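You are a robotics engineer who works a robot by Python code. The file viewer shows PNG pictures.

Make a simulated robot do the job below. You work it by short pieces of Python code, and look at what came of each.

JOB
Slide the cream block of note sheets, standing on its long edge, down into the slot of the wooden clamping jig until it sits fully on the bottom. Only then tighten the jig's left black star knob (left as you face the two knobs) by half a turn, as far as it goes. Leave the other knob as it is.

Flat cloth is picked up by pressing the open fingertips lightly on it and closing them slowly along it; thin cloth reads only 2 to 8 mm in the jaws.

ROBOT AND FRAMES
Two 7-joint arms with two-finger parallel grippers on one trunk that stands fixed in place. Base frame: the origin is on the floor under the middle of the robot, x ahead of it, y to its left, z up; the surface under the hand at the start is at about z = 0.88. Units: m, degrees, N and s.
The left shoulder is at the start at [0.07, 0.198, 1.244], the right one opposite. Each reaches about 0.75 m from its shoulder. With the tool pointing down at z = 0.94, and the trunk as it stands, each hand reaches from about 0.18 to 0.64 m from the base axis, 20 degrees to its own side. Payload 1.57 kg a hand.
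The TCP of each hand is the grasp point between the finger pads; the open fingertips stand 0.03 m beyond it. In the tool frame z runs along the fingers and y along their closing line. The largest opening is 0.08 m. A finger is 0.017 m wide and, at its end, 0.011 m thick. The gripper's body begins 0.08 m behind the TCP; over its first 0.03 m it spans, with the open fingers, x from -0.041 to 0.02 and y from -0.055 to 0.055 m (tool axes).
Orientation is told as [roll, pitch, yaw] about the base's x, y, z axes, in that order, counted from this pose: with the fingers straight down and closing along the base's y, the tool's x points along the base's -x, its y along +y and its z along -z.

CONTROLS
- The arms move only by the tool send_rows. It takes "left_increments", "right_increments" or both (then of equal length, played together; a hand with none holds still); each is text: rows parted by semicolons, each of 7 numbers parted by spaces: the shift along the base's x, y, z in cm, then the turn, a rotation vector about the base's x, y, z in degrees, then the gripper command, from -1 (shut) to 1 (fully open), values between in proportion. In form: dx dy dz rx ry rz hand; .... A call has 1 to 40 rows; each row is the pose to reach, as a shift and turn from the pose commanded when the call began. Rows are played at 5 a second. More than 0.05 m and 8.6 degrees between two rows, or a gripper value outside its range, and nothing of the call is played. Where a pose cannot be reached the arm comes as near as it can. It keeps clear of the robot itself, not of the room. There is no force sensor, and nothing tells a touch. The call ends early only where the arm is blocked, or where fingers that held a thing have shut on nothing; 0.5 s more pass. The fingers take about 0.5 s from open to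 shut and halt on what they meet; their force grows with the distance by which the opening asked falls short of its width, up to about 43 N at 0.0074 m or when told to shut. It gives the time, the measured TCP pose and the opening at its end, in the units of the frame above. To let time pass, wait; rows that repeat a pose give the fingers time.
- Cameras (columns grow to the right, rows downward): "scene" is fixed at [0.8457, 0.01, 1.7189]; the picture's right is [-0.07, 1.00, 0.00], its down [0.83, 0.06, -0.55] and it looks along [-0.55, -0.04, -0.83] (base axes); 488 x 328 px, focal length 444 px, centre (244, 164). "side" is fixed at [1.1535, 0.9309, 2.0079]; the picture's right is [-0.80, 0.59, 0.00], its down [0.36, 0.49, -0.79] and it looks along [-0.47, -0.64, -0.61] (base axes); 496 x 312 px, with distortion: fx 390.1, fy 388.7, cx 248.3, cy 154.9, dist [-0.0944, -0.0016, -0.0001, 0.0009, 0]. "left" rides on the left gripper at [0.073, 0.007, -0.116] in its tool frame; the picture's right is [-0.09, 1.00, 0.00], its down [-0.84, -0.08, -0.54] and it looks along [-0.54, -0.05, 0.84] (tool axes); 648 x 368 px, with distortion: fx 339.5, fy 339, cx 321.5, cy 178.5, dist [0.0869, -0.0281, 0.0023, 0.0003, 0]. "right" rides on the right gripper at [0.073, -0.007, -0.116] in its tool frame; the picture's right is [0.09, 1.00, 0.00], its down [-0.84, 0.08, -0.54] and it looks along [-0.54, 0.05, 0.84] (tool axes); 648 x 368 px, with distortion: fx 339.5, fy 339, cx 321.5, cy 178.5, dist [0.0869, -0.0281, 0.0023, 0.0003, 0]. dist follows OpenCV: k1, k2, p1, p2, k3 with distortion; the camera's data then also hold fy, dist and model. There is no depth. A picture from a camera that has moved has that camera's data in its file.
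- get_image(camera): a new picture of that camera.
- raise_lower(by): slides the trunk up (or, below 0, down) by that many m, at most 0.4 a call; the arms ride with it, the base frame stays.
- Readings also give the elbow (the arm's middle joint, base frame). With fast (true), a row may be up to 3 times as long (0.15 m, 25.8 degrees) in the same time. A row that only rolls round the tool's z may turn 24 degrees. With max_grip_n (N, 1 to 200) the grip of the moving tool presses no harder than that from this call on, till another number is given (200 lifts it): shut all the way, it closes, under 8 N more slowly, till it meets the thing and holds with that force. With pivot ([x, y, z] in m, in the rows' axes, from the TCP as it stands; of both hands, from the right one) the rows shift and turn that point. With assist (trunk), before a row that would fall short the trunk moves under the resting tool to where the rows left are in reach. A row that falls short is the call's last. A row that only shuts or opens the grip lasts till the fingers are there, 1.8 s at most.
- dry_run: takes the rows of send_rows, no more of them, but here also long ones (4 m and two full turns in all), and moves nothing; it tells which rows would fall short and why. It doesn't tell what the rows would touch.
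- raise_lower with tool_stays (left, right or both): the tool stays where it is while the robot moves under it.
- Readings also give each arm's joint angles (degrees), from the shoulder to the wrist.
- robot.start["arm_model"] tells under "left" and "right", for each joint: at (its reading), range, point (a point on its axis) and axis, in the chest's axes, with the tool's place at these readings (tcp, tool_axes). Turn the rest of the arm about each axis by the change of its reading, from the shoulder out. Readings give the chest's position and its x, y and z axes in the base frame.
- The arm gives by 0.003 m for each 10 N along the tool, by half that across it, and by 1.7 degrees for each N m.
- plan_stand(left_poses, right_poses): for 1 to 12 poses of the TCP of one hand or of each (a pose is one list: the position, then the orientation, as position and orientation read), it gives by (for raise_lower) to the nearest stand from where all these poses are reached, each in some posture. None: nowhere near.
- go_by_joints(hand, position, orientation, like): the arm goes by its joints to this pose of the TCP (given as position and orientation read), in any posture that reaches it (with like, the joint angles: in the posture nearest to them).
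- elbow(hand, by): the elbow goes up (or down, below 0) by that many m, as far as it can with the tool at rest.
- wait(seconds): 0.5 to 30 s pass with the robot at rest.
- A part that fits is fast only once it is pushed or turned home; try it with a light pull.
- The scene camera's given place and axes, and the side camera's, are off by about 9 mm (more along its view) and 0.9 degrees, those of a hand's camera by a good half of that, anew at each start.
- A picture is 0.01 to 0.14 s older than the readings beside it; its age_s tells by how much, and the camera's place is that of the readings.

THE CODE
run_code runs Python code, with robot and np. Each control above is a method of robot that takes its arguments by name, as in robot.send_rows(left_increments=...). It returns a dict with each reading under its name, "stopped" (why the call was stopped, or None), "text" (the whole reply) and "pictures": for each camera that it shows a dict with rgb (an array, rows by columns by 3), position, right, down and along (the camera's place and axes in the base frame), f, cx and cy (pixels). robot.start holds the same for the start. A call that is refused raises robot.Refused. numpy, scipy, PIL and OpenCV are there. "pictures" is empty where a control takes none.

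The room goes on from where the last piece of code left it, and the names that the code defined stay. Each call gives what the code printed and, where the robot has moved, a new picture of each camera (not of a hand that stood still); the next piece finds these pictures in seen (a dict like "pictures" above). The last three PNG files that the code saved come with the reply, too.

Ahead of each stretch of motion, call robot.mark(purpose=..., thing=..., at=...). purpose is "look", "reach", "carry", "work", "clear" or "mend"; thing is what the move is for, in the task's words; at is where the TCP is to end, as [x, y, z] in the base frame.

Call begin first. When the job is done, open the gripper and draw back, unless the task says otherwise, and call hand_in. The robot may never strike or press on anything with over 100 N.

Request:
begin()

```text
The code runs in /workdir/runs/start0.
clock: 0.0
left_position: [0.5249, 0.1652, 1.13]
left_orientation: [0.0, 0.1, 0.1]
left_grip_width: 0.0796
left_joint angles: [82.2, 33.5, -60.7, 88.0, 81.8, -114.5, 51.1]
left_elbow: [0.2925, 0.3164, 1.2267]
right_position: [0.4004, -0.2073, 1.195]
right_orientation: [0.1, 0.1, -0.2]
right_grip_width: 0.0801
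right_joint angles: [101.2, 57.8, -73.6, 95.3, -80.9, 115.0, -139.5]
right_elbow: [0.2208, -0.3968, 1.2821]
trunk travel left (down, up): [-0.817, 0.123]
chest position: [0.0049, -0.0003, 1.2432]
chest axes: [[1.0, 0.0, -0.003], [0.0, 1.0, 0.0003], [0.003, -0.0003, 1.0]]
at 0 s; pictures: scene, right, left, side
```

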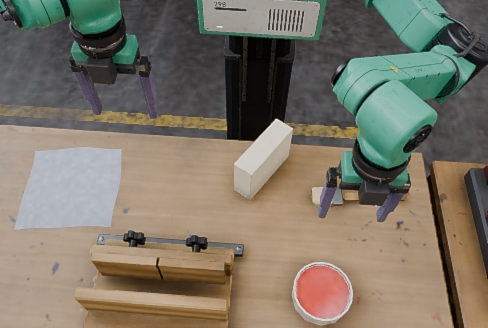

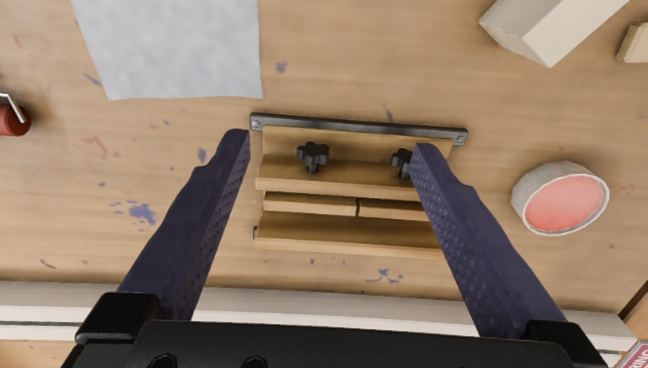

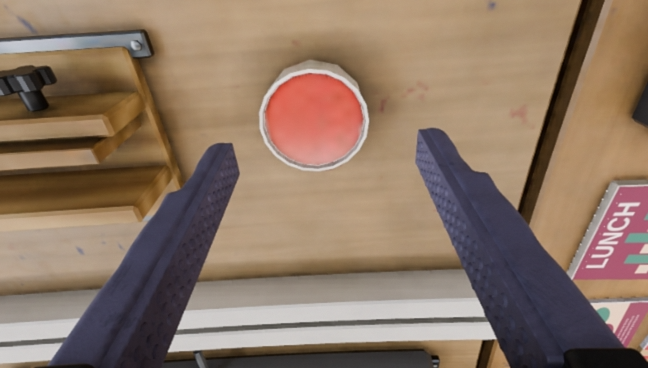

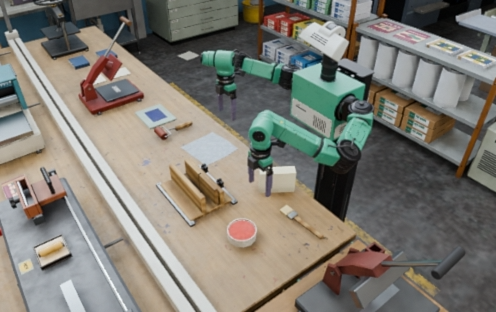

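```python
import numpy as np, cv2, json
from PIL import Image
S=robot.start
print(S.keys())
for k,p in S['pictures'].items():
    print(k,{a:(b if a!='rgb' else b.shape) for a,b in p.items()})
print(S['arm_model'])
def crop(p,box,sc,name):
    rgb=p['rgb'] if isinstance(p,dict) else p
    im=Image.fromarray(np.asarray(rgb).astype(np.uint8)).crop(box)
    im=im.resize((int(im.width*sc),int(im.height*sc)),Image.BICUBIC); im.save(name)
P0=S['pictures']
crop(P0['scene'],(60,200,270,328),5,'a.png')
crop(P0['right'],(230,90,490,280),4,'b.png')
crop(P0['side'],(140,130,340,260),5,'c.png')
```

```text
dict_keys(['stopped', 'text', 'clock', 'left_position', 'left_orientation', 'left_grip_width', 'left_joint angles', 'left_elbow', 'right_position', 'right_orientation', 'right_grip_width', 'right_joint angles', 'right_elbow', 'trunk travel left (down, up)', 'chest position', 'chest axes', 'pictures', 'arm_model'])
scene {'position': array([0.8457, 0.01  , 1.7189]), 'right': array([-0.0691,  0.9976,  0.    ]), 'down': array([ 0.8327,  0.0576, -0.5508]), 'along': array([-0.5494, -0.038 , -0.8347]), 'f': 444.4, 'cx': 244.0, 'cy': 164.0, 'age_s': 0.036, 'rgb': (328, 488, 3)}
right {'position': array([ 0.3277, -0.2129,  1.3113]), 'right': array([-0.0931,  0.9957,  0.0022]), 'down': array([0.8378, 0.0771, 0.5405]), 'along': array([ 0.5379,  0.0522, -0.8414]), 'f': 339.5, 'cx': 321.5, 'cy': 178.5, 'fy': 339.0, 'dist': array([ 0.0869, -0.0281,  0.0023,  0.0003,  0.    ]), 'model': 'radial', 'age_s': 0.039, 'rgb': (368, 648, 3)}
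left {'position': array([0.4532, 0.1721, 1.2461]), 'right': array([0.0892, 0.996 , 0.    ]), 'down': array([ 0.8372, -0.075 ,  0.5416]), 'along': array([ 0.5395, -0.0483, -0.8406]), 'f': 339.5, 'cx': 321.5, 'cy': 178.5, 'fy': 339.0, 'dist': array([ 0.0869, -0.0281,  0.0023,  0.0003,  0.    ]), 'model': 'radial', 'age_s': 0.017, 'rgb': (368, 648, 3)}
side {'position': array([1.1535, 0.9309, 2.0079]), 'right': array([-0.8047,  0.5937,  0.    ]), 'down': array([ 0.3623,  0.4911, -0.7922]), 'along': array([-0.4703, -0.6375, -0.6103]), 'f': 390.1, 'cx': 248.3, 'cy': 154.9, 'fy': 388.7, 'dist': array([-0.0944, -0.0016, -0.0001,  0.0009,  0.    ]), 'model': 'radial', 'age_s': 0.022, 'rgb': (312, 496, 3)}
{'left': {'at': [82.18, 33.49, -60.71, 88.0, 81.85, -114.45, 51.09], 'range': [[-66.0, 170.0], [-23.0, 147.0], [-147.0, 147.0], [2.0, 144.0], [-164.0, 164.0], [-115.0, 115.0], [-172.0, 172.0]], 'point': [[0.0663, 0.1339, 0.0005], [0.0663, 0.1988, 0.0004], [0.1283, 0.2401, -0.0079], [0.2879, 0.3164, -0.0157], [0.3624, 0.2679, 0.0189], [0.5177, 0.1668, 0.0999], [0.5179, 0.1668, 0.0449]], 'axis': [[0.0, -1.0, 0.0003], [0.1332, 0.0003, 0.9911], [-0.8265, -0.5518, 0.1113], [0.1514, -0.4083, -0.9002], [-0.5707, 0.7075, -0.4169], [-0.7775, -0.6289, -0.003], [-0.0044, 0.0007, 1.0]], 'slides': [False, False, False, False, False, False, False], 'tcp': [0.5186, 0.1667, -0.1101], 'tool_axes': [[-1.0, -0.0011, -0.0044], [-0.0011, 1.0, -0.0007], [0.0044, -0.0007, -1.0]]}, 'right': {'at': [101.23, 57.77, -73.56, 95.31, -80.87, 115.0, -139.48], 'range': [[-66.0, 170.0], [-23.0, 147.0], [-147.0, 147.0], [2.0, 144.0], [-164.0, 164.0], [-115.0, 115.0], [-172.0, 172.0]], 'point': [[0.0663, -0.1331, 0.0005], [0.0663, -0.1979, 0.0006], [0.1055, -0.2613, 0.0085], [0.2175, -0.3951, 0.0391], [0.2966, -0.3635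, 0.0821], [0.3927, -0.2059, 0.1645], [0.393, -0.2058, 0.1095]], 'axis': [[0.0, -1.0, 0.0003], [0.1976, -0.0003, -0.9803], [0.5228, -0.8459, 0.1057], [-0.4243, -0.1507, 0.8929], [0.6878, 0.5877, 0.426], [-0.6488, 0.761, -0.0023], [0.0043, 0.0007, -1.0]], 'slides': [False, False, False, False, False, False, False], 'tcp': [0.3937, -0.2057, -0.0455], 'tool_axes': [[-1.0, 0.0011, -0.0043], [0.0011, 1.0, 0.0007], [0.0043, 0.0007, -1.0]]}}
at 0 s; pictures: a.png, b.png, c.png
```

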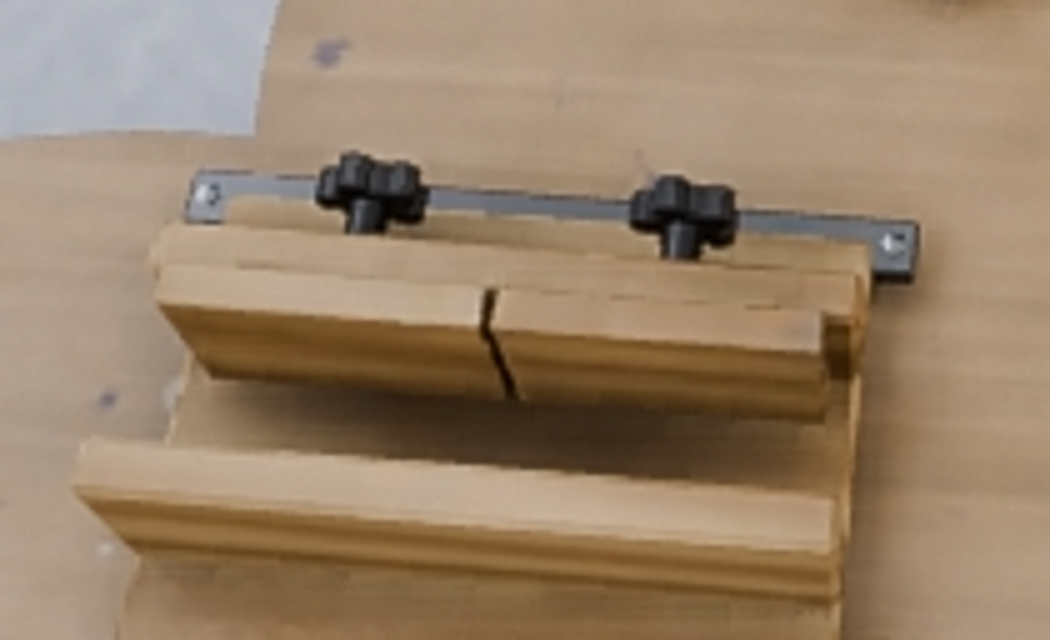

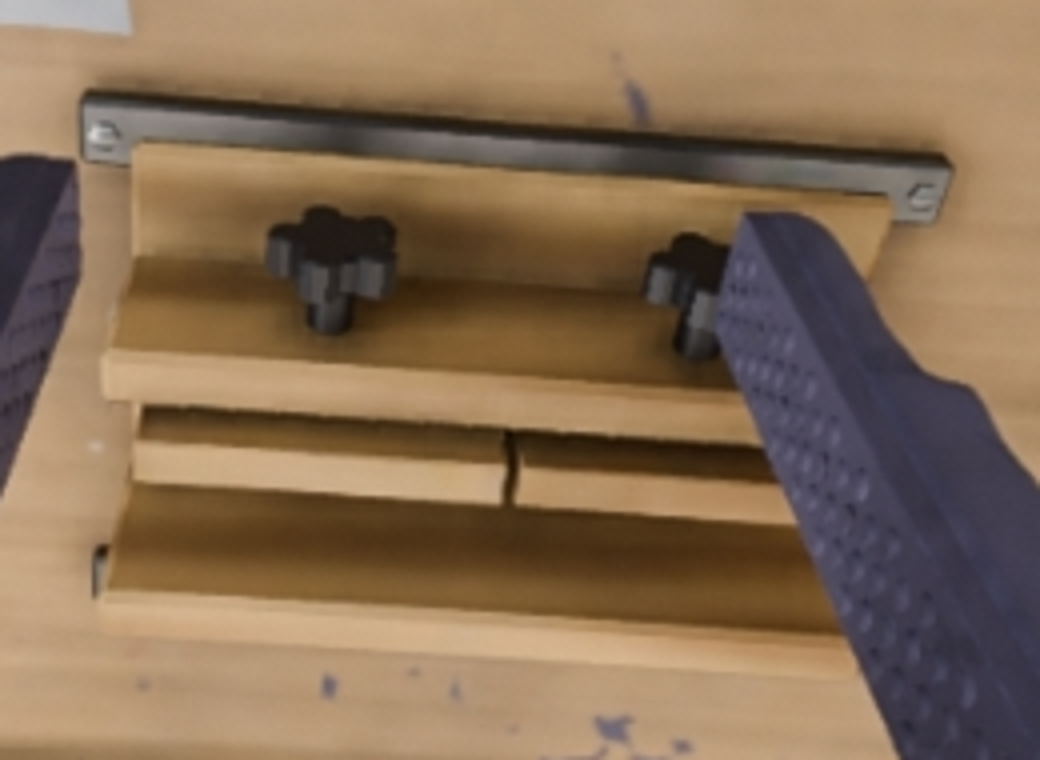

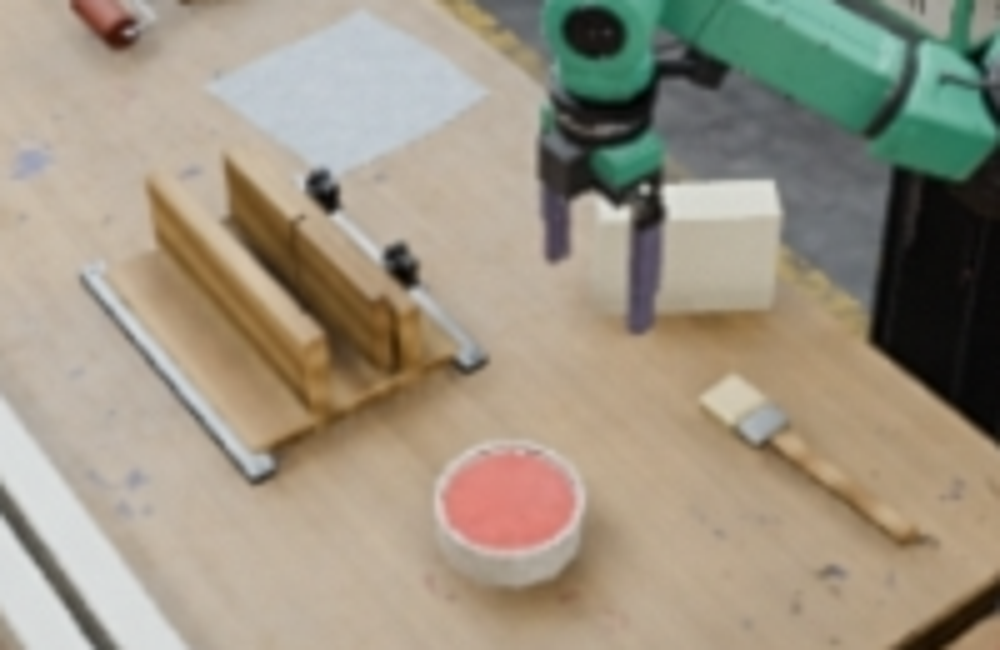

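```python
def K_of(p):
    return np.array([[p['f'],0,p['cx']],[0,p.get('fy',p['f']),p['cy']],[0,0,1.]]), np.array(p.get('dist',np.zeros(5)),float)
def Rc(p):
    R=np.array([p['right'],p['down'],p['along']],float)
    u,s,vt=np.linalg.svd(R); return u@vt
def ray(p,uv):
    K,d=K_of(p)
    n=cv2.undistortPoints(np.array([[uv]],float),K,d)[0,0]
    v=Rc(p).T@np.array([n[0],n[1],1.]); return np.array(p['position'],float),v/np.linalg.norm(v)
def onz(p,uv,z):
    o,v=ray(p,uv); return o+v*(z-o[2])/v[2]
def proj(p,X):
    X=np.atleast_2d(np.array(X,float)); K,d=K_of(p)
    c=(X-p['position'])@Rc(p).T
    return cv2.projectPoints(c,np.zeros(3),np.zeros(3),K,d)[0][:,0]
def tri(obs):
    A=np.zeros((3,3));b=np.zeros(3)
    for p,uv in obs:
        o,v=ray(p,uv);M=np.eye(3)-np.outer(v,v);A+=M;b+=M@o
    X=np.linalg.solve(A,b)
    return X,[np.round(proj(p,X)[0]-uv,1) for p,uv in obs]
from PIL import ImageDraw
def gcrop(p,box,sc,name,step=10,pts=None,lines=None,gamma=1):
    rgb=np.asarray(p['rgb']).astype(np.uint8)
    if gamma!=1: rgb=(255*(rgb/255.)**gamma).astype(np.uint8)
    im=Image.fromarray(rgb).crop(box)
    im=im.resize((int(im.width*sc),int(im.height*sc)),Image.BICUBIC)
    d=ImageDraw.Draw(im)
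    f=lambda u,v:((u-box[0]+.5)*sc,(v-box[1]+.5)*sc)
    if step:
        for u in range((box[0]//step+1)*step,box[2],step):
            x=f(u,0)[0]; d.line([(x,0),(x,6)],fill=(255,255,0)); d.text((x-8,8),str(u),fill=(255,255,0))
        for v in range((box[1]//step+1)*step,box[3],step):
            y=f(0,v)[1]; d.line([(0,y),(6,y)],fill=(255,255,0)); d.text((8,y-5),str(v),fill=(255,255,0))
    if pts is not None:
        for uv in proj(p,pts):
            x,y=f(*uv); d.ellipse([x-2,y-2,x+2,y+2],fill=(255,0,0))
    if lines is not None:
        for a,b in lines:
            q=proj(p,np.linspace(a,b,8)); d.line([f(*w) for w in q],fill=(0,255,255),width=1)
    im.save(name)
np.set_printoptions(precision=4,suppress=True)
gcrop(P0['scene'],(215,105,315,210),9,'a.png')
gcrop(P0['left'],(0,15,210,240),4.5,'b.png')
gcrop(P0['right'],(460,0,648,100),5,'c.png')
```

```text
at 0 s; pictures: a.png, b.png, c.png
```

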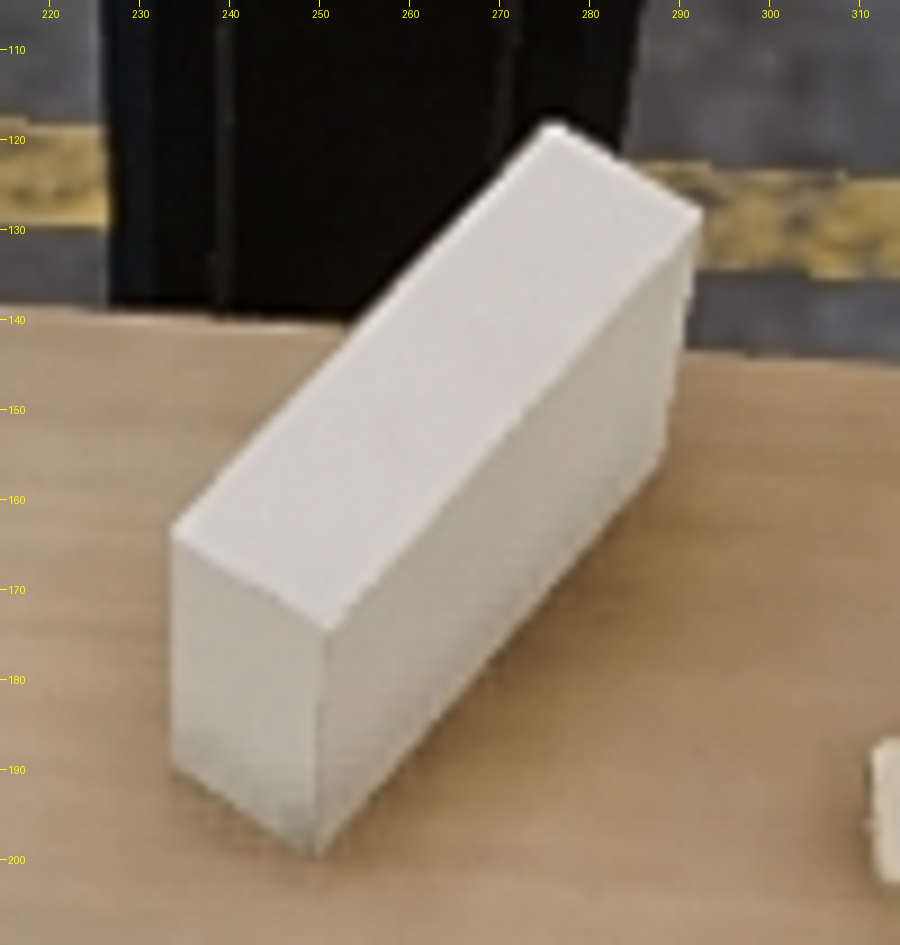

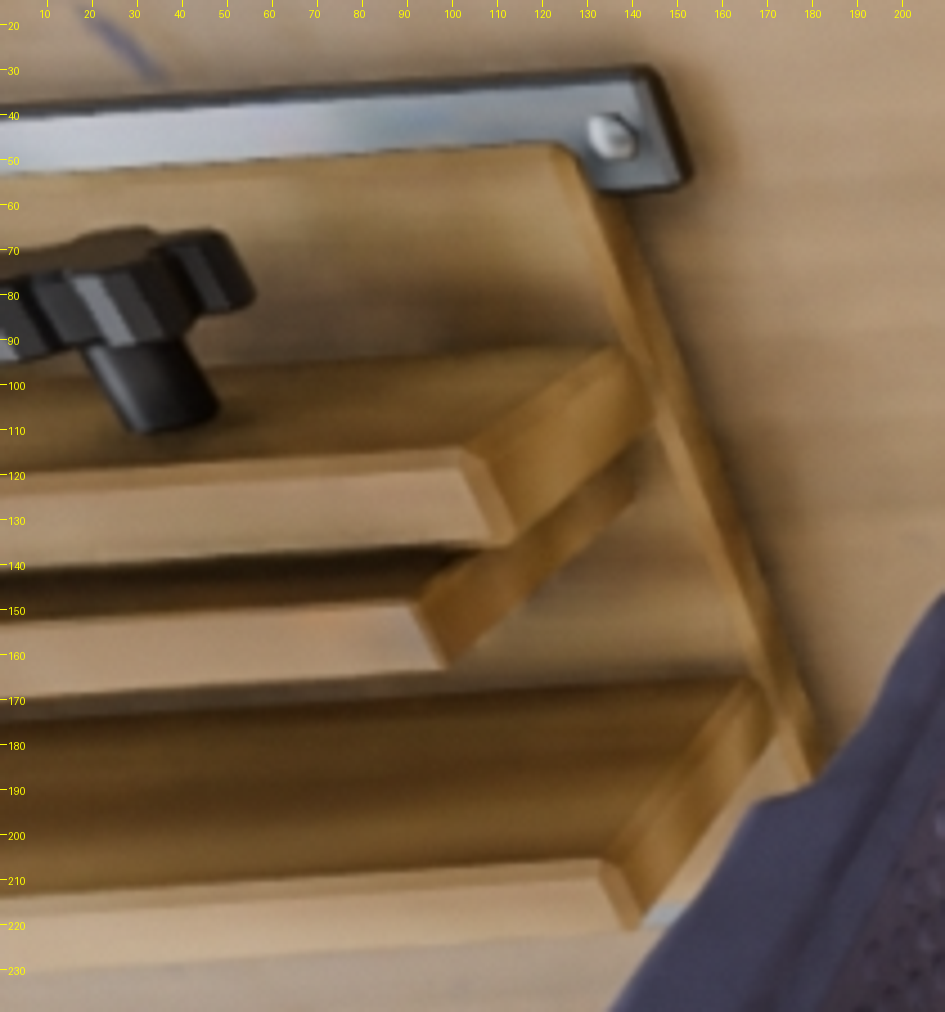

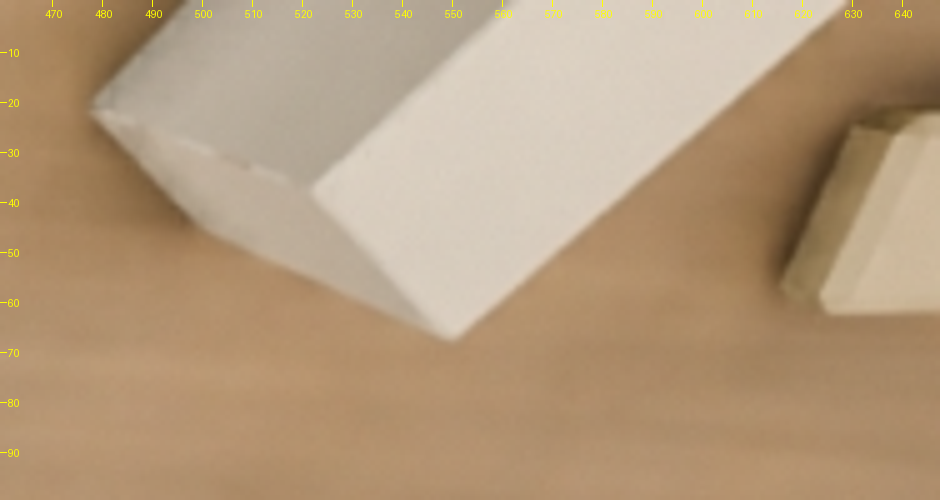

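```python
gcrop(P0['scene'],(65,220,255,328),7,'a.png')
gcrop(P0['right'],(240,100,480,270),5.5,'b.png')
gcrop(P0['side'],(150,150,310,240),8,'c.png')
```

```text
at 0 s; pictures: a.png, b.png, c.png
```

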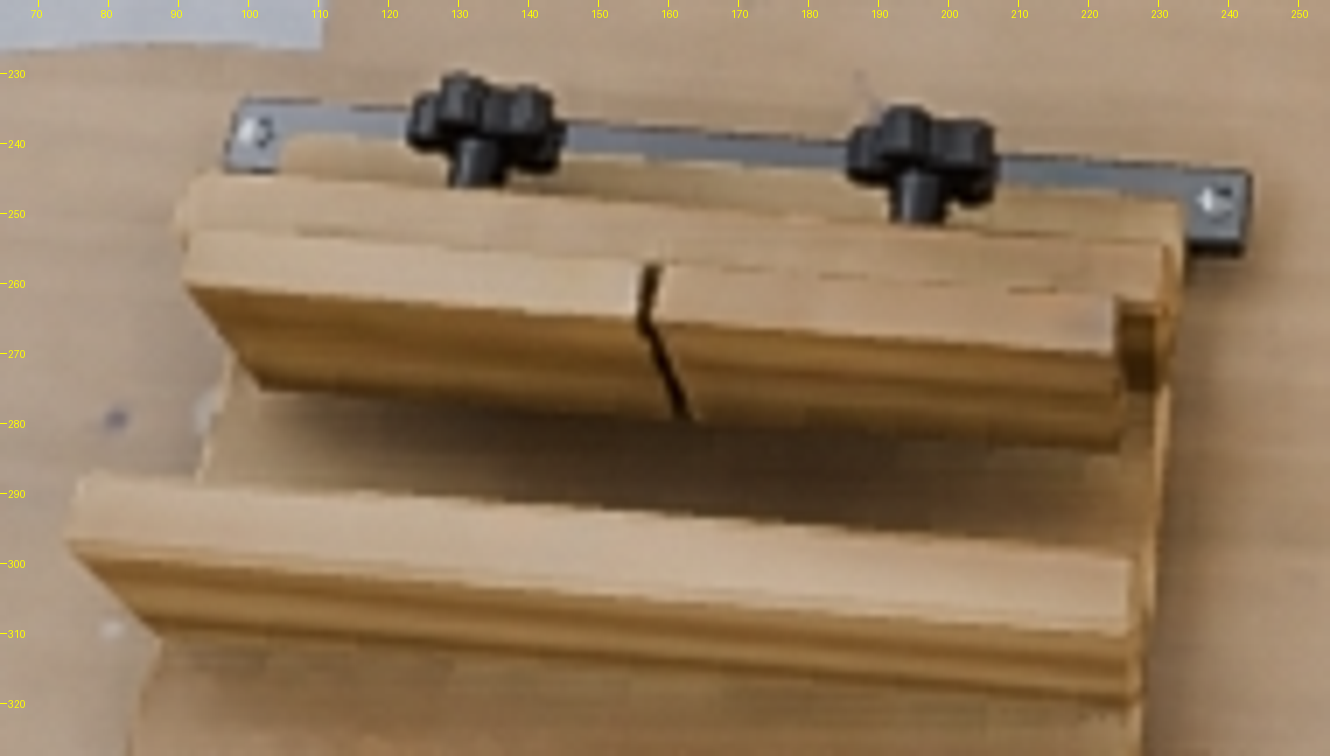

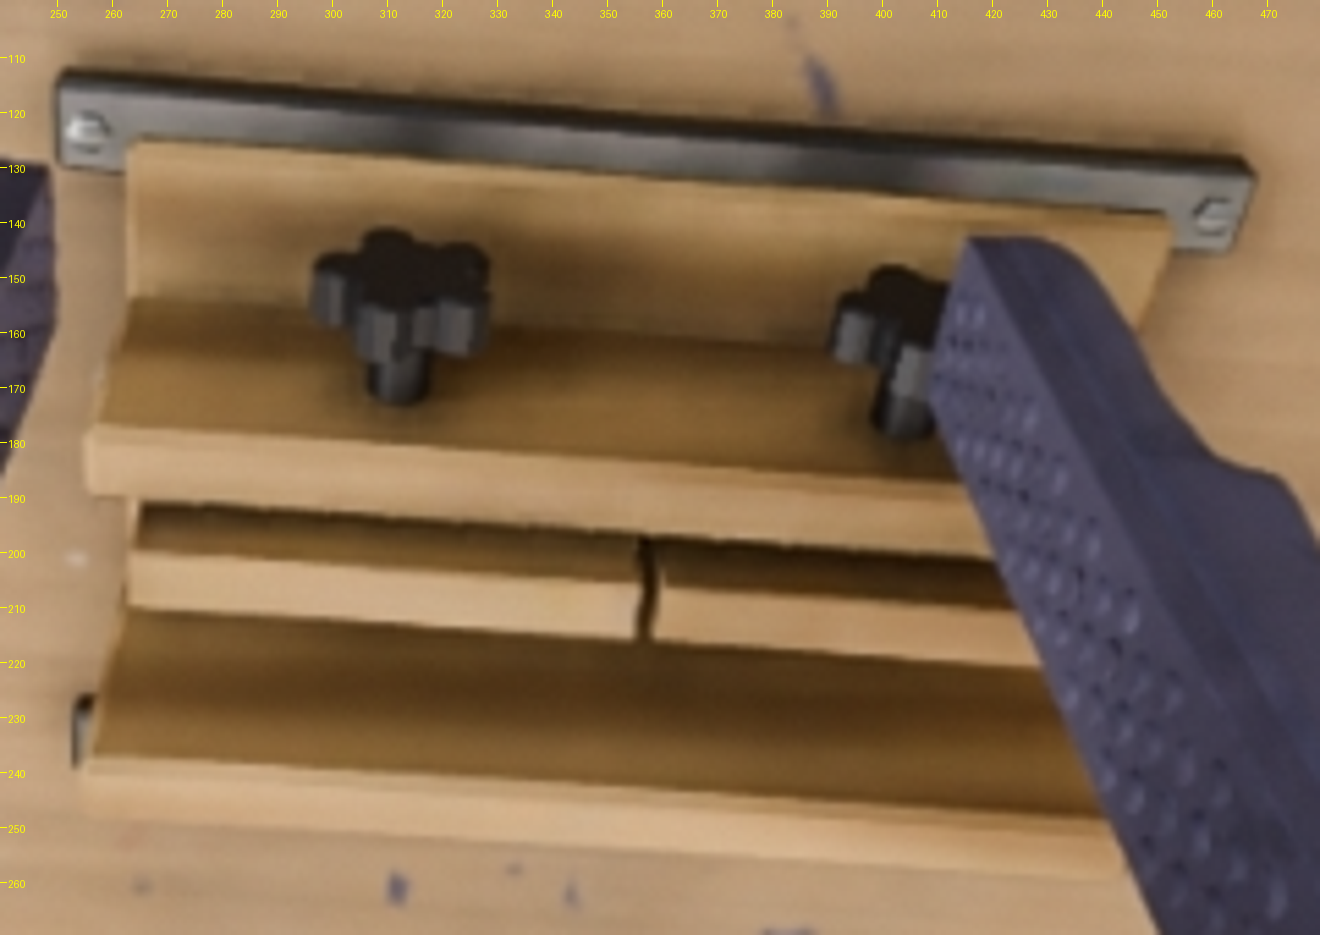

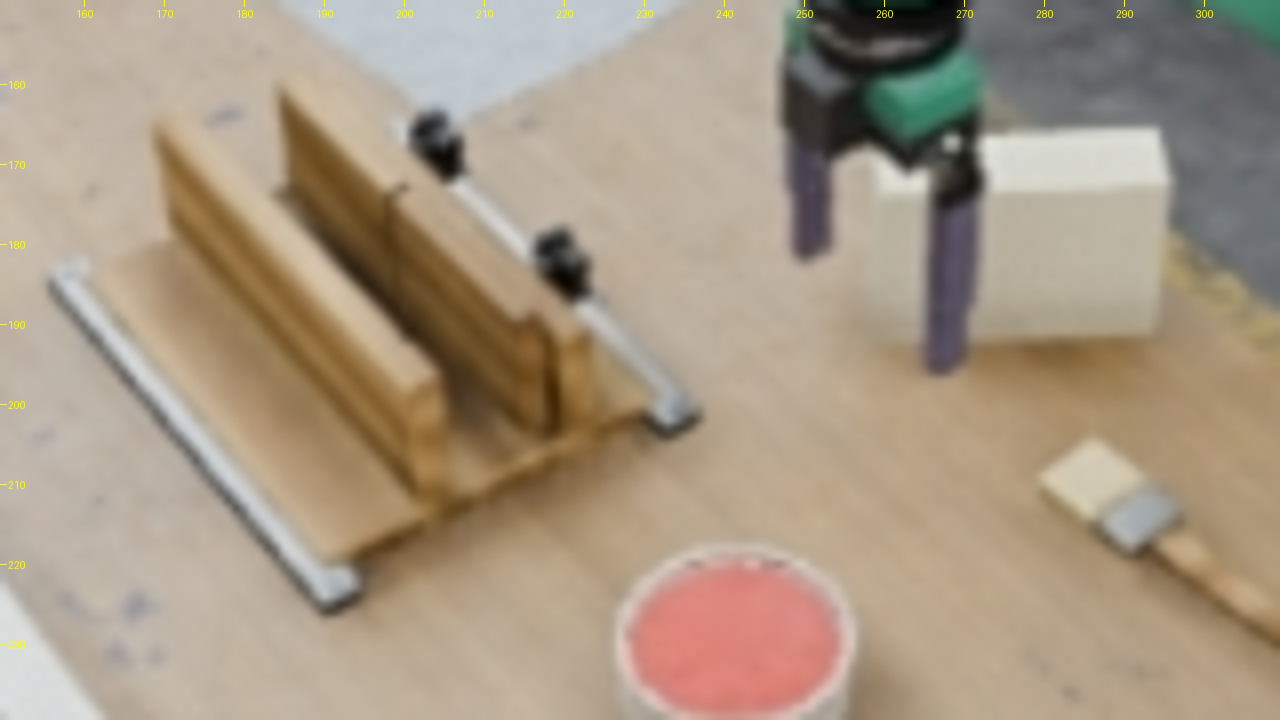

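```python
sc,ri,le,si=[P0[k] for k in ('scene','right','left','side')]
O={
'screwL':dict(scene=(238,248.3),right=(460,138.5),left=(135.5,45),side=(233,200.5)),
'screwR':dict(scene=(101,238.3),right=(255.5,123.5)),
'plateL_far':dict(scene=(223.3,270),left=(99.5,163),side=(214.5,190)),
'plateL_near':dict(scene=(223.7,261.8),left=(91,148)),
'plateR_far':dict(scene=(90.7,260),right=(263,209.6),side=(184,160)),
'plateR_near':dict(scene=(92,252.5),right=(263.5,199.5)),
'gap_far':dict(scene=(156.5,265),right=(356.5,216),side=(198,173.8)),
'gap_near':dict(scene=(157.5,257.3),right=(357.5,206)),
'backL_near':dict(scene=(226,299.5),left=(133,207.5)),
'backL_far':dict(scene=(225.5,308.5),left=(139.5,221)),
'blkA_top':dict(scene=(233.4,163.3),right=(522,37.5)),
'blkB_top':dict(scene=(250.8,174.3),right=(550,68)),
'blkA_bot':dict(scene=(233.6,189.3),right=(477.5,21)),
'blkB_bot':dict(scene=(249.7,199.8),right=(500,45.5),side=(257.5,193)),
'blkC_top':dict(scene=(292.5,128),side=(295.8,172)),
'blkD_top':dict(scene=(275.8,117.7),side=(294.3,165.3)),
'blkC_bot':dict(scene=(288.3,155.3),side=(293.3,191)),
'clothA':dict(scene=(110.4,226.4),right=(262,98)),
'clothB':dict(scene=(15,229),right=(108,100)),
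'spot1':dict(scene=(126,210),right=(281,67.5),side=(215.5,165)),
'spot2':dict(scene=(80.5,309.5),right=(253.5,201)),
'bowl':dict(scene=(323,291),right=(566,204.5),left=(314.5,119.5),side=(241.5,229)),
}
for k,o in O.items():
    X,e=tri([(P0[c],uv) for c,uv in o.items()]); print(k,X,e)
```

```text
screwL [ 0.5135 -0.0181  0.8974] [array([3.4, 4.7]), array([-6.6,  0.4]), array([-6.3,  4.3]), array([ 3.4, -1. ])]
screwR [ 0.5089 -0.285   0.9165] [array([ 3.9, -0.2]), array([-5.7,  1.3])]
plateL_far [ 0.5898 -0.0426  0.9778] [array([0.4, 6.1]), array([-6.1, -1. ]), array([ 1.8, -0.8])]
plateL_near [ 0.5707 -0.04    0.9832] [array([2.4, 2.6]), array([-8.7, -2.6])]
plateR_far [ 0.5921 -0.2678  0.9859] [array([1.8, 7. ]), array([-7.5,  3. ]), array([ 3.1, -1. ])]
plateR_near [ 0.5686 -0.2645  0.9939] [array([ 4.6, -0.1]), array([-6.4,  1.8])]
gap_far [ 0.5911 -0.1535  0.9869] [array([2.1, 5.6]), array([-7.4,  3.1]), array([ 3.2, -1.1])]
gap_near [ 0.5679 -0.1527  0.993 ] [array([ 3.3, -0.8]), array([-4.7,  1.3])]
backL_near [ 0.635  -0.0295  0.9844] [array([2.9, 2.5]), array([-7.4, -1.6])]
backL_far [ 0.6502 -0.0286  0.9862] [array([3.1, 2.6]), array([-7.6, -1.5])]
blkA_top [ 0.3717 -0.042   1.0014] [array([ 0.7, -0.6]), array([-2.6,  1.1])]
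blkB_top [ 0.3941 -0.007   1.0005] [array([ 0.6, -0.5]), array([-2.2,  0.8])]
blkA_bot [ 0.3732 -0.0424  0.9047] [array([ 1.1, -0.8]), array([-2.9,  1.4])]
blkB_bot [ 0.4005 -0.0061  0.891 ] [array([1.3, 4.2]), array([-7.1,  3.6]), array([ 2.7, -2. ])]
blkC_top [0.275  0.0706 0.9892] [array([-0.3,  2.3]), array([ 0.8, -0.9])]
blkD_top [0.2515 0.0353 0.9904] [array([-0.3,  2.4]), array([ 0.8, -0.9])]
blkC_bot [0.2756 0.0701 0.8859] [array([-0.4,  3.2]), array([ 1.2, -1.2])]
clothA [ 0.4783 -0.2772  0.9072] [array([ 3.3, -0.2]), array([-5. ,  1.2])]
clothB [ 0.4996 -0.4628  0.9067] [array([4.4, 1.1]), array([-8.2,  0.6])]
spot1 [ 0.4457 -0.2583  0.8956] [array([1.7, 4.8]), array([-7.1,  3.5]), array([ 2.8, -1.2])]
spot2 [ 0.6423 -0.2927  0.9013] [array([ 4.7, -0.2]), array([-5.3,  1.4])]
bowl [0.5906 0.1444 0.9214] [array([5.2, 3.2]), array([-6.6,  1.1]), array([-8. ,  1.8]), array([ 3. , -0.8])]
at 0 s; pictures: none, as the robot has not moved
```

```python
from scipy.spatial.transform import Rotation as Rot
R0=np.diag([-1.,1,-1])
def Rtool(rpy): return Rot.from_euler('xyz',rpy,degrees=True).as_matrix()@R0
def rpy_of(R): return Rot.from_matrix(R@R0.T).as_euler('xyz',degrees=True)
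def tips(S,h):
    R=Rtool(S[h+'_orientation']);p=np.array(S[h+'_position']);w=S[h+'_grip_width']/2
    return [p+R@np.array([x,s*(w+t),0.03]) for s in(-1,1) for x in(-.0085,.0085) for t in (0,.011)]
T=tips(S,'left')+tips(S,'right')
def multi(items,name):
    ims=[Image.open(i) for i in items];W=sum(i.width for i in ims);H=max(i.height for i in ims)
    o=Image.new('RGB',(W,H));x=0
    for i in ims:o.paste(i,(x,0));x+=i.width
    o.save(name)
gcrop(sc,(70,70,170,130),7,'t1.jpg',pts=T);gcrop(sc,(305,175,405,235),7,'t2.jpg',pts=T);multi(['t1.jpg','t2.jpg'],'a.png')
gcrop(si,(205,85,255,135),12,'t1.jpg',pts=T);gcrop(si,(235,160,285,210),12,'t2.jpg',pts=T);multi(['t1.jpg','t2.jpg'],'b.png')
gcrop(ri,(190,110,470,200),5,'t1.jpg',pts=tips(S,'right'));gcrop(le,(190,110,470,200),5,'t2.jpg',pts=tips(S,'left'))
o=Image.new('RGB',(1400,900));o.paste(Image.open('t1.jpg'),(0,0));o.paste(Image.open('t2.jpg'),(0,450));o.save('c.png')
```

```text
at 0 s; pictures: a.png, b.png, c.png
```

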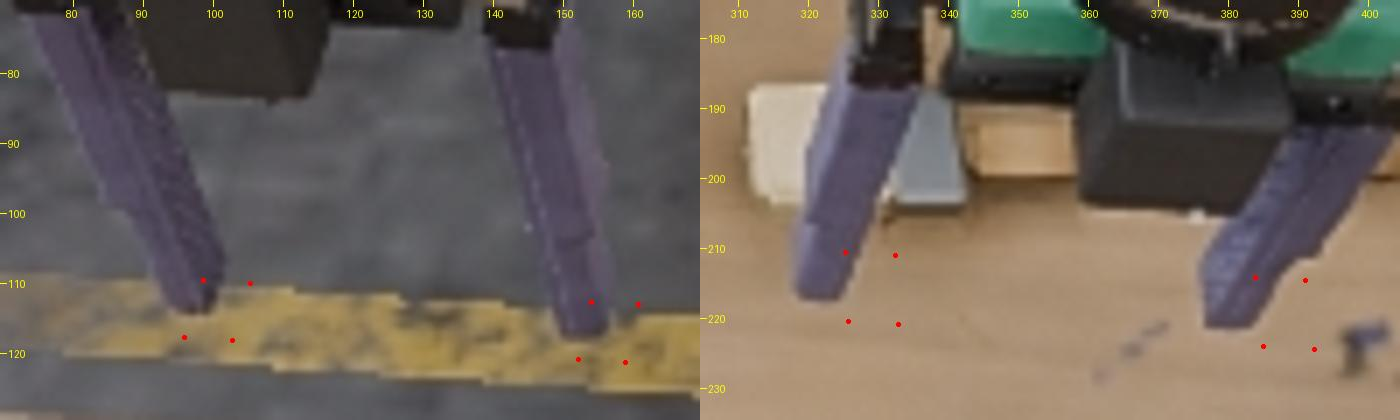

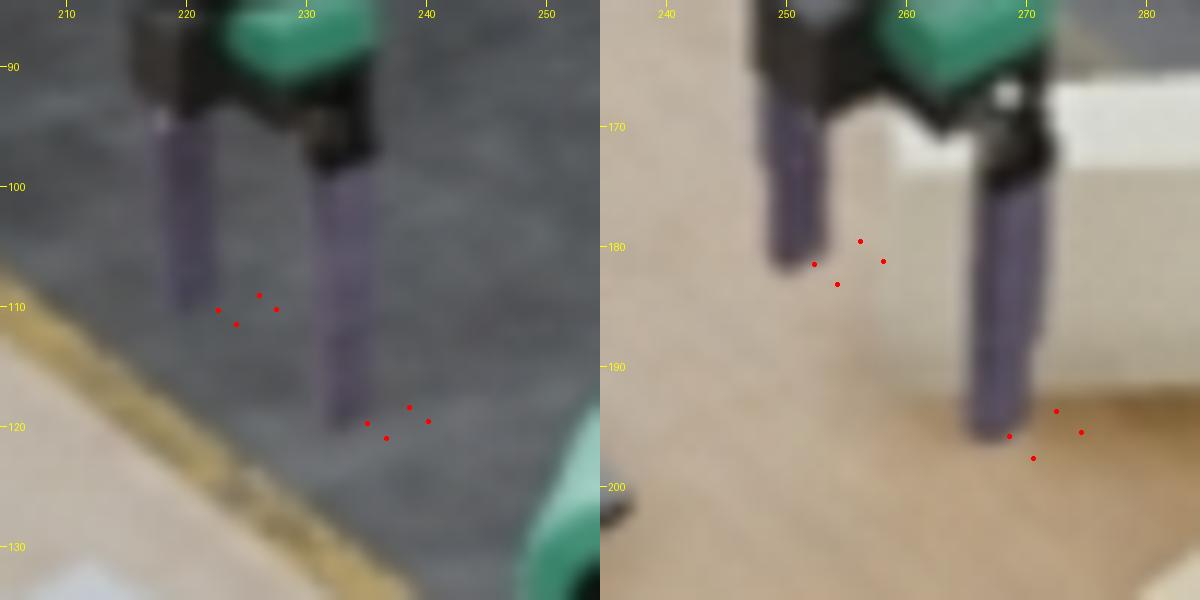

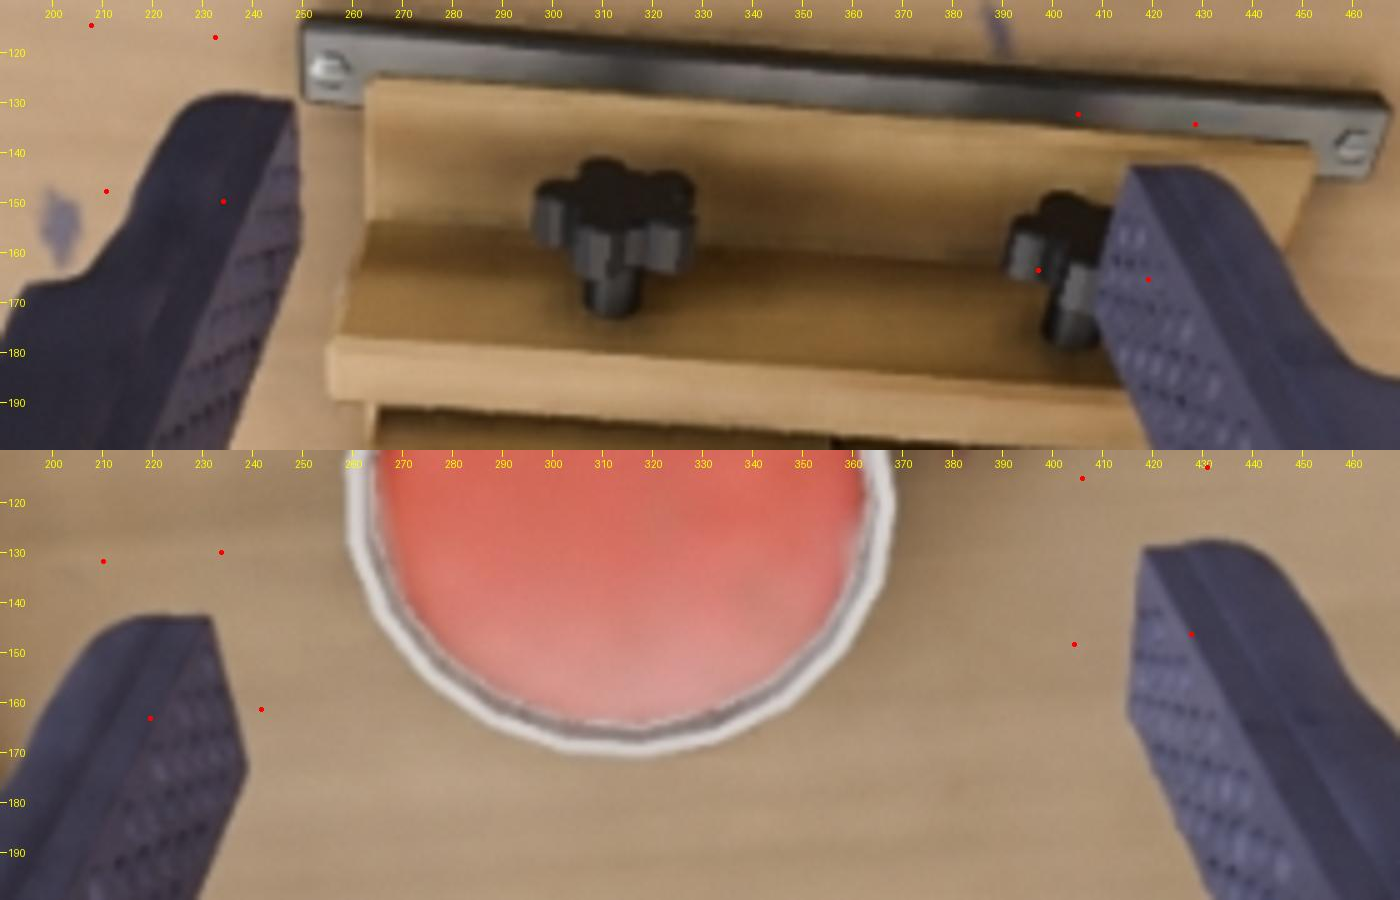

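```python
from scipy.optimize import least_squares
CAMS=['scene','side','left','right']
CAL={c:np.zeros(6) for c in CAMS}
def fix(p,c,cal=None):
    d=(CAL if cal is None else cal)[c]; R=Rc(p)
    q=dict(p); q['position']=np.array(p['position'])+R.T@d[:3]
    R2=Rot.from_rotvec(d[3:]).as_matrix().T@R
    q['right'],q['down'],q['along']=R2
    return q
FR={0:P0}; ST={0:S}
OBS=[(k,0,c,np.array(uv,float)) for k,o in O.items() for c,uv in o.items()]
# tool-fixed observations: (frame,cam,hand,(sx,sy,thick),uv,sigma)
TOB=[(0,'right','right',(1,-1,0),(248.5,130),1),(0,'right','right',(-1,-1,0),(250,158.5),1.5),(0,'right','right',(1,1,0),(415.5,143),1),(0,'right','right',(-1,1,0),(408.5,171),1.5),
(0,'left','left',(1,-1,0),(232,143),1),(0,'left','left',(-1,-1,0),(239,173),1.5),(0,'left','left',(1,1,0),(418.5,129),1),(0,'left','left',(-1,1,0),(415,161),1.5),
(0,'scene','right',(-1,-1,.0045),(96.5,114.3),.7),(0,'scene','right',(-1,1,.0045),(152.5,117.8),.7),(0,'scene','left',(-1,-1,.0045),(321.5,217.2),.7),(0,'scene','left',(-1,1,.0045),(379.7,221.2),.7),
(0,'side','right',(0,-1,.005),(220.3,109.5),1),(0,'side','right',(0,1,.005),(233.2,119.3),1),(0,'side','left',(0,-1,.005),(250.8,180.7),1),(0,'side','left',(0,1,.005),(267.5,195),1)]
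ZT=['blkA_bot','blkB_bot','blkC_bot','spot1','spot2','clothA','clothB']
def BA(verbose=True):
    global CAL,PT,TIP
    names=sorted({o[0] for o in OBS})
    X0=[tri([(fix(FR[f][c],c),uv) for k,f,c,uv in OBS if k==n])[0] for n in names]
    x0=np.concatenate([np.concatenate([CAL[c] for c in CAMS]),[.0075,.03,.88],np.ravel(X0)])
    def res(x,show=False):
        cal={c:x[6*i:6*i+6] for i,c in enumerate(CAMS)};hw,tz,zt=x[24:27];X=dict(zip(names,x[27:].reshape(-1,3)))
        cache={}
        def cam(f,c):
            if (f,c) not in cache: cache[f,c]=fix(FR[f][c],c,cal)
            return cache[f,c]
        r=[]
        for k,f,c,uv in OBS:
            e=proj(cam(f,c),X[k])[0]-uv; r+=list(e/.7)
            if show and np.abs(e).max()>1.2: print(k,f,c,e)
        for f,c,h,(sx,sy,t),uv,s in TOB:
            st=ST[f];Y=np.array(st[h+'_position'])+Rtool(st[h+'_orientation'])@[sx*hw,sy*(st[h+'_grip_width']/2+t),tz]
            e=proj(cam(f,c),Y)[0]-uv; r+=list(e/s)
            if show and np.abs(e).max()>1.2: print('tip',f,c,h,e)
        for c in CAMS:
            k=1 if c in('scene','side') else .55
            r+=list(cal[c][:3]/(np.array([.006,.006,.009])*k))+list(cal[c][3:]/np.radians(.6*k))
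        r+=[(hw-.008)/.001,(tz-.0295)/.001,(zt-.88)/.006]+[(X[k][2]-zt)/.001 for k in ZT]
        return np.array(r)
    s=least_squares(res,x0,x_scale=.01,loss='soft_l1',f_scale=2);res(s.x,verbose)
    x=s.x;CAL={c:x[6*i:6*i+6] for i,c in enumerate(CAMS)};PT=dict(zip(names,x[27:].reshape(-1,3)));TIP=x[24:27]
    if verbose:
        print('cost',s.cost,TIP)
        for c in CAMS:print(c,CAL[c][:3]*1000,np.degrees(CAL[c][3:]))
        for k in names:print(k,PT[k])
BA()
```

```text
tip 0 left left [1.2236 0.3985]
cost 23.644297154205308 [0.0078 0.0292 0.8795]
scene [  5.3164  -1.2795 -11.3512] [-0.436   0.2525 -0.6539]
side [ 1.5523  0.2237 -0.4465] [-0.0877  0.5964  0.127 ]
left [-1.3135 -6.4364 10.5592] [-0.0012 -0.2517 -0.3172]
right [-5.4479 -2.5082 -5.5738] [ 0.4619 -0.289   0.308 ]
backL_far [ 0.6517 -0.0232  0.9771]
backL_near [ 0.6363 -0.0241  0.9758]
blkA_bot [ 0.3679 -0.0352  0.8795]
blkA_top [ 0.3677 -0.0355  0.9831]
blkB_bot [0.392  0.0005 0.8793]
blkB_top [0.3916 0.0004 0.9835]
blkC_bot [0.2678 0.0823 0.8795]
blkC_top [0.2661 0.0817 0.9813]
blkD_top [0.2409 0.0454 0.9808]
bowl [0.5878 0.1501 0.9143]
clothA [ 0.4783 -0.2832  0.8797]
clothB [ 0.4999 -0.4785  0.8798]
gap_far [ 0.5869 -0.1513  0.9775]
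gap_near [ 0.5722 -0.1522  0.9762]
plateL_far [ 0.5864 -0.0328  0.9768]
plateL_near [ 0.5719 -0.0334  0.9768]
plateR_far [ 0.587  -0.2685  0.9769]
plateR_near [ 0.5725 -0.2687  0.976 ]
screwL [ 0.51   -0.013   0.8891]
screwR [ 0.5102 -0.2908  0.8917]
spot1 [ 0.4374 -0.2593  0.8796]
spot2 [ 0.6486 -0.2983  0.8791]
at 0 s; pictures: none, as the robot has not moved
```

```python
scf,rif,lef,sif=[fix(P0[k],k) for k in ('scene','right','left','side')]
def onx(p,uv,x):
    o,v=ray(p,uv); return o+v*(x-o[0])/v[0]
def ony(p,uv,y):
    o,v=ray(p,uv); return o+v*(y-o[1])/v[1]
print('frontwall top left', [onz(lef,uv,.9765) for uv in [(101,119),(111,136),(0,124),(0,141)]])
print('front wall top right', [onz(rif,uv,.9765) for uv in [(257,180),(256,189.5),(410,190),(415,200.5)]])
print('back wall', [onz(rif,uv,.9765) for uv in [(257,240),(257,247.5),(438,251),(440,259)]],[onz(lef,uv,.9765) for uv in [(0,217),(0,231)]])
print('back wall bottom', onx(lef,(165,165),.634),onx(lef,(0,176),.634), 'front bottom',onx(lef,(136,91.5),.544),onx(rif,(264,153.5),.544))
print('hub at wall',tri([(lef,(38,104)),(rif,(404,175.5))]), 'hubL',tri([(lef,(30,90)),(scf,(196,244.5))]))
def boxl(c,h,R=np.eye(3)):
    c=np.array(c);L=[]
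    import itertools
    for s in itertools.product((-1,1),repeat=3):
        for i in range(3):
            if s[i]<0:
                t=list(s);t[i]=1;L.append((c+R@(np.array(s)*h),c+R@(np.array(t)*h)))
    return L
def box2(a,b): a=np.array(a);b=np.array(b);return boxl((a+b)/2,np.abs(b-a)/2)
def circ(c,r,n=24):
    P=[np.array(c)+r*np.array([0,np.cos(t),np.sin(t)]) for t in np.linspace(0,2*np.pi,n+1)];return list(zip(P[:-1],P[1:]))
L=box2((.634,-.281,.892),(.654,-.021,.9765))+box2((.572,-.149,.894),(.5867,-.033,.9765))+box2((.544,-.281,.892),(.562,-.021,.9765))
for y in(-.092,-.21):L+=circ((.512,y,.952),.021)+circ((.524,y,.952),.021)+circ((.544,y,.952),.007)
gcrop(scf,(65,220,255,328),7,'a.png',lines=L)
gcrop(rif,(240,100,480,270),5.5,'b.png',lines=L)
gcrop(lef,(0,15,210,240),4.5,'c.png',lines=L)
```

```text
frontwall top left [array([ 0.5478, -0.0143,  0.9765]), array([ 0.5627, -0.013 ,  0.9765]), array([ 0.5462, -0.0923,  0.9765]), array([ 0.5604, -0.1009,  0.9765])]
front wall top right [array([ 0.5442, -0.2757,  0.9765]), array([ 0.5579, -0.277 ,  0.9765]), array([ 0.5428, -0.0933,  0.9765]), array([ 0.5575, -0.0839,  0.9765])]
back wall [array([ 0.6386, -0.2768,  0.9765]), array([ 0.652 , -0.2769,  0.9765]), array([ 0.6367, -0.0349,  0.9765]), array([ 0.6509, -0.0284,  0.9765])] [array([ 0.6354, -0.1459,  0.9765]), array([ 0.6517, -0.1556,  0.9765])]
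back wall bottom [ 0.634  -0.0235  0.9011] [ 0.634  -0.2074  0.8994] front bottom [ 0.544  -0.0109  0.9216] [ 0.544  -0.2768  0.9107]
hub at wall (array([ 0.5459, -0.0911,  0.9362]), [array([-0. ,  1.2]), array([ 0.2, -0.8])]) hubL (array([ 0.5299, -0.0904,  0.9392]), [array([-4.2, -1.7]), array([0.8, 1.2])])
at 0 s; pictures: a.png, b.png, c.png
```

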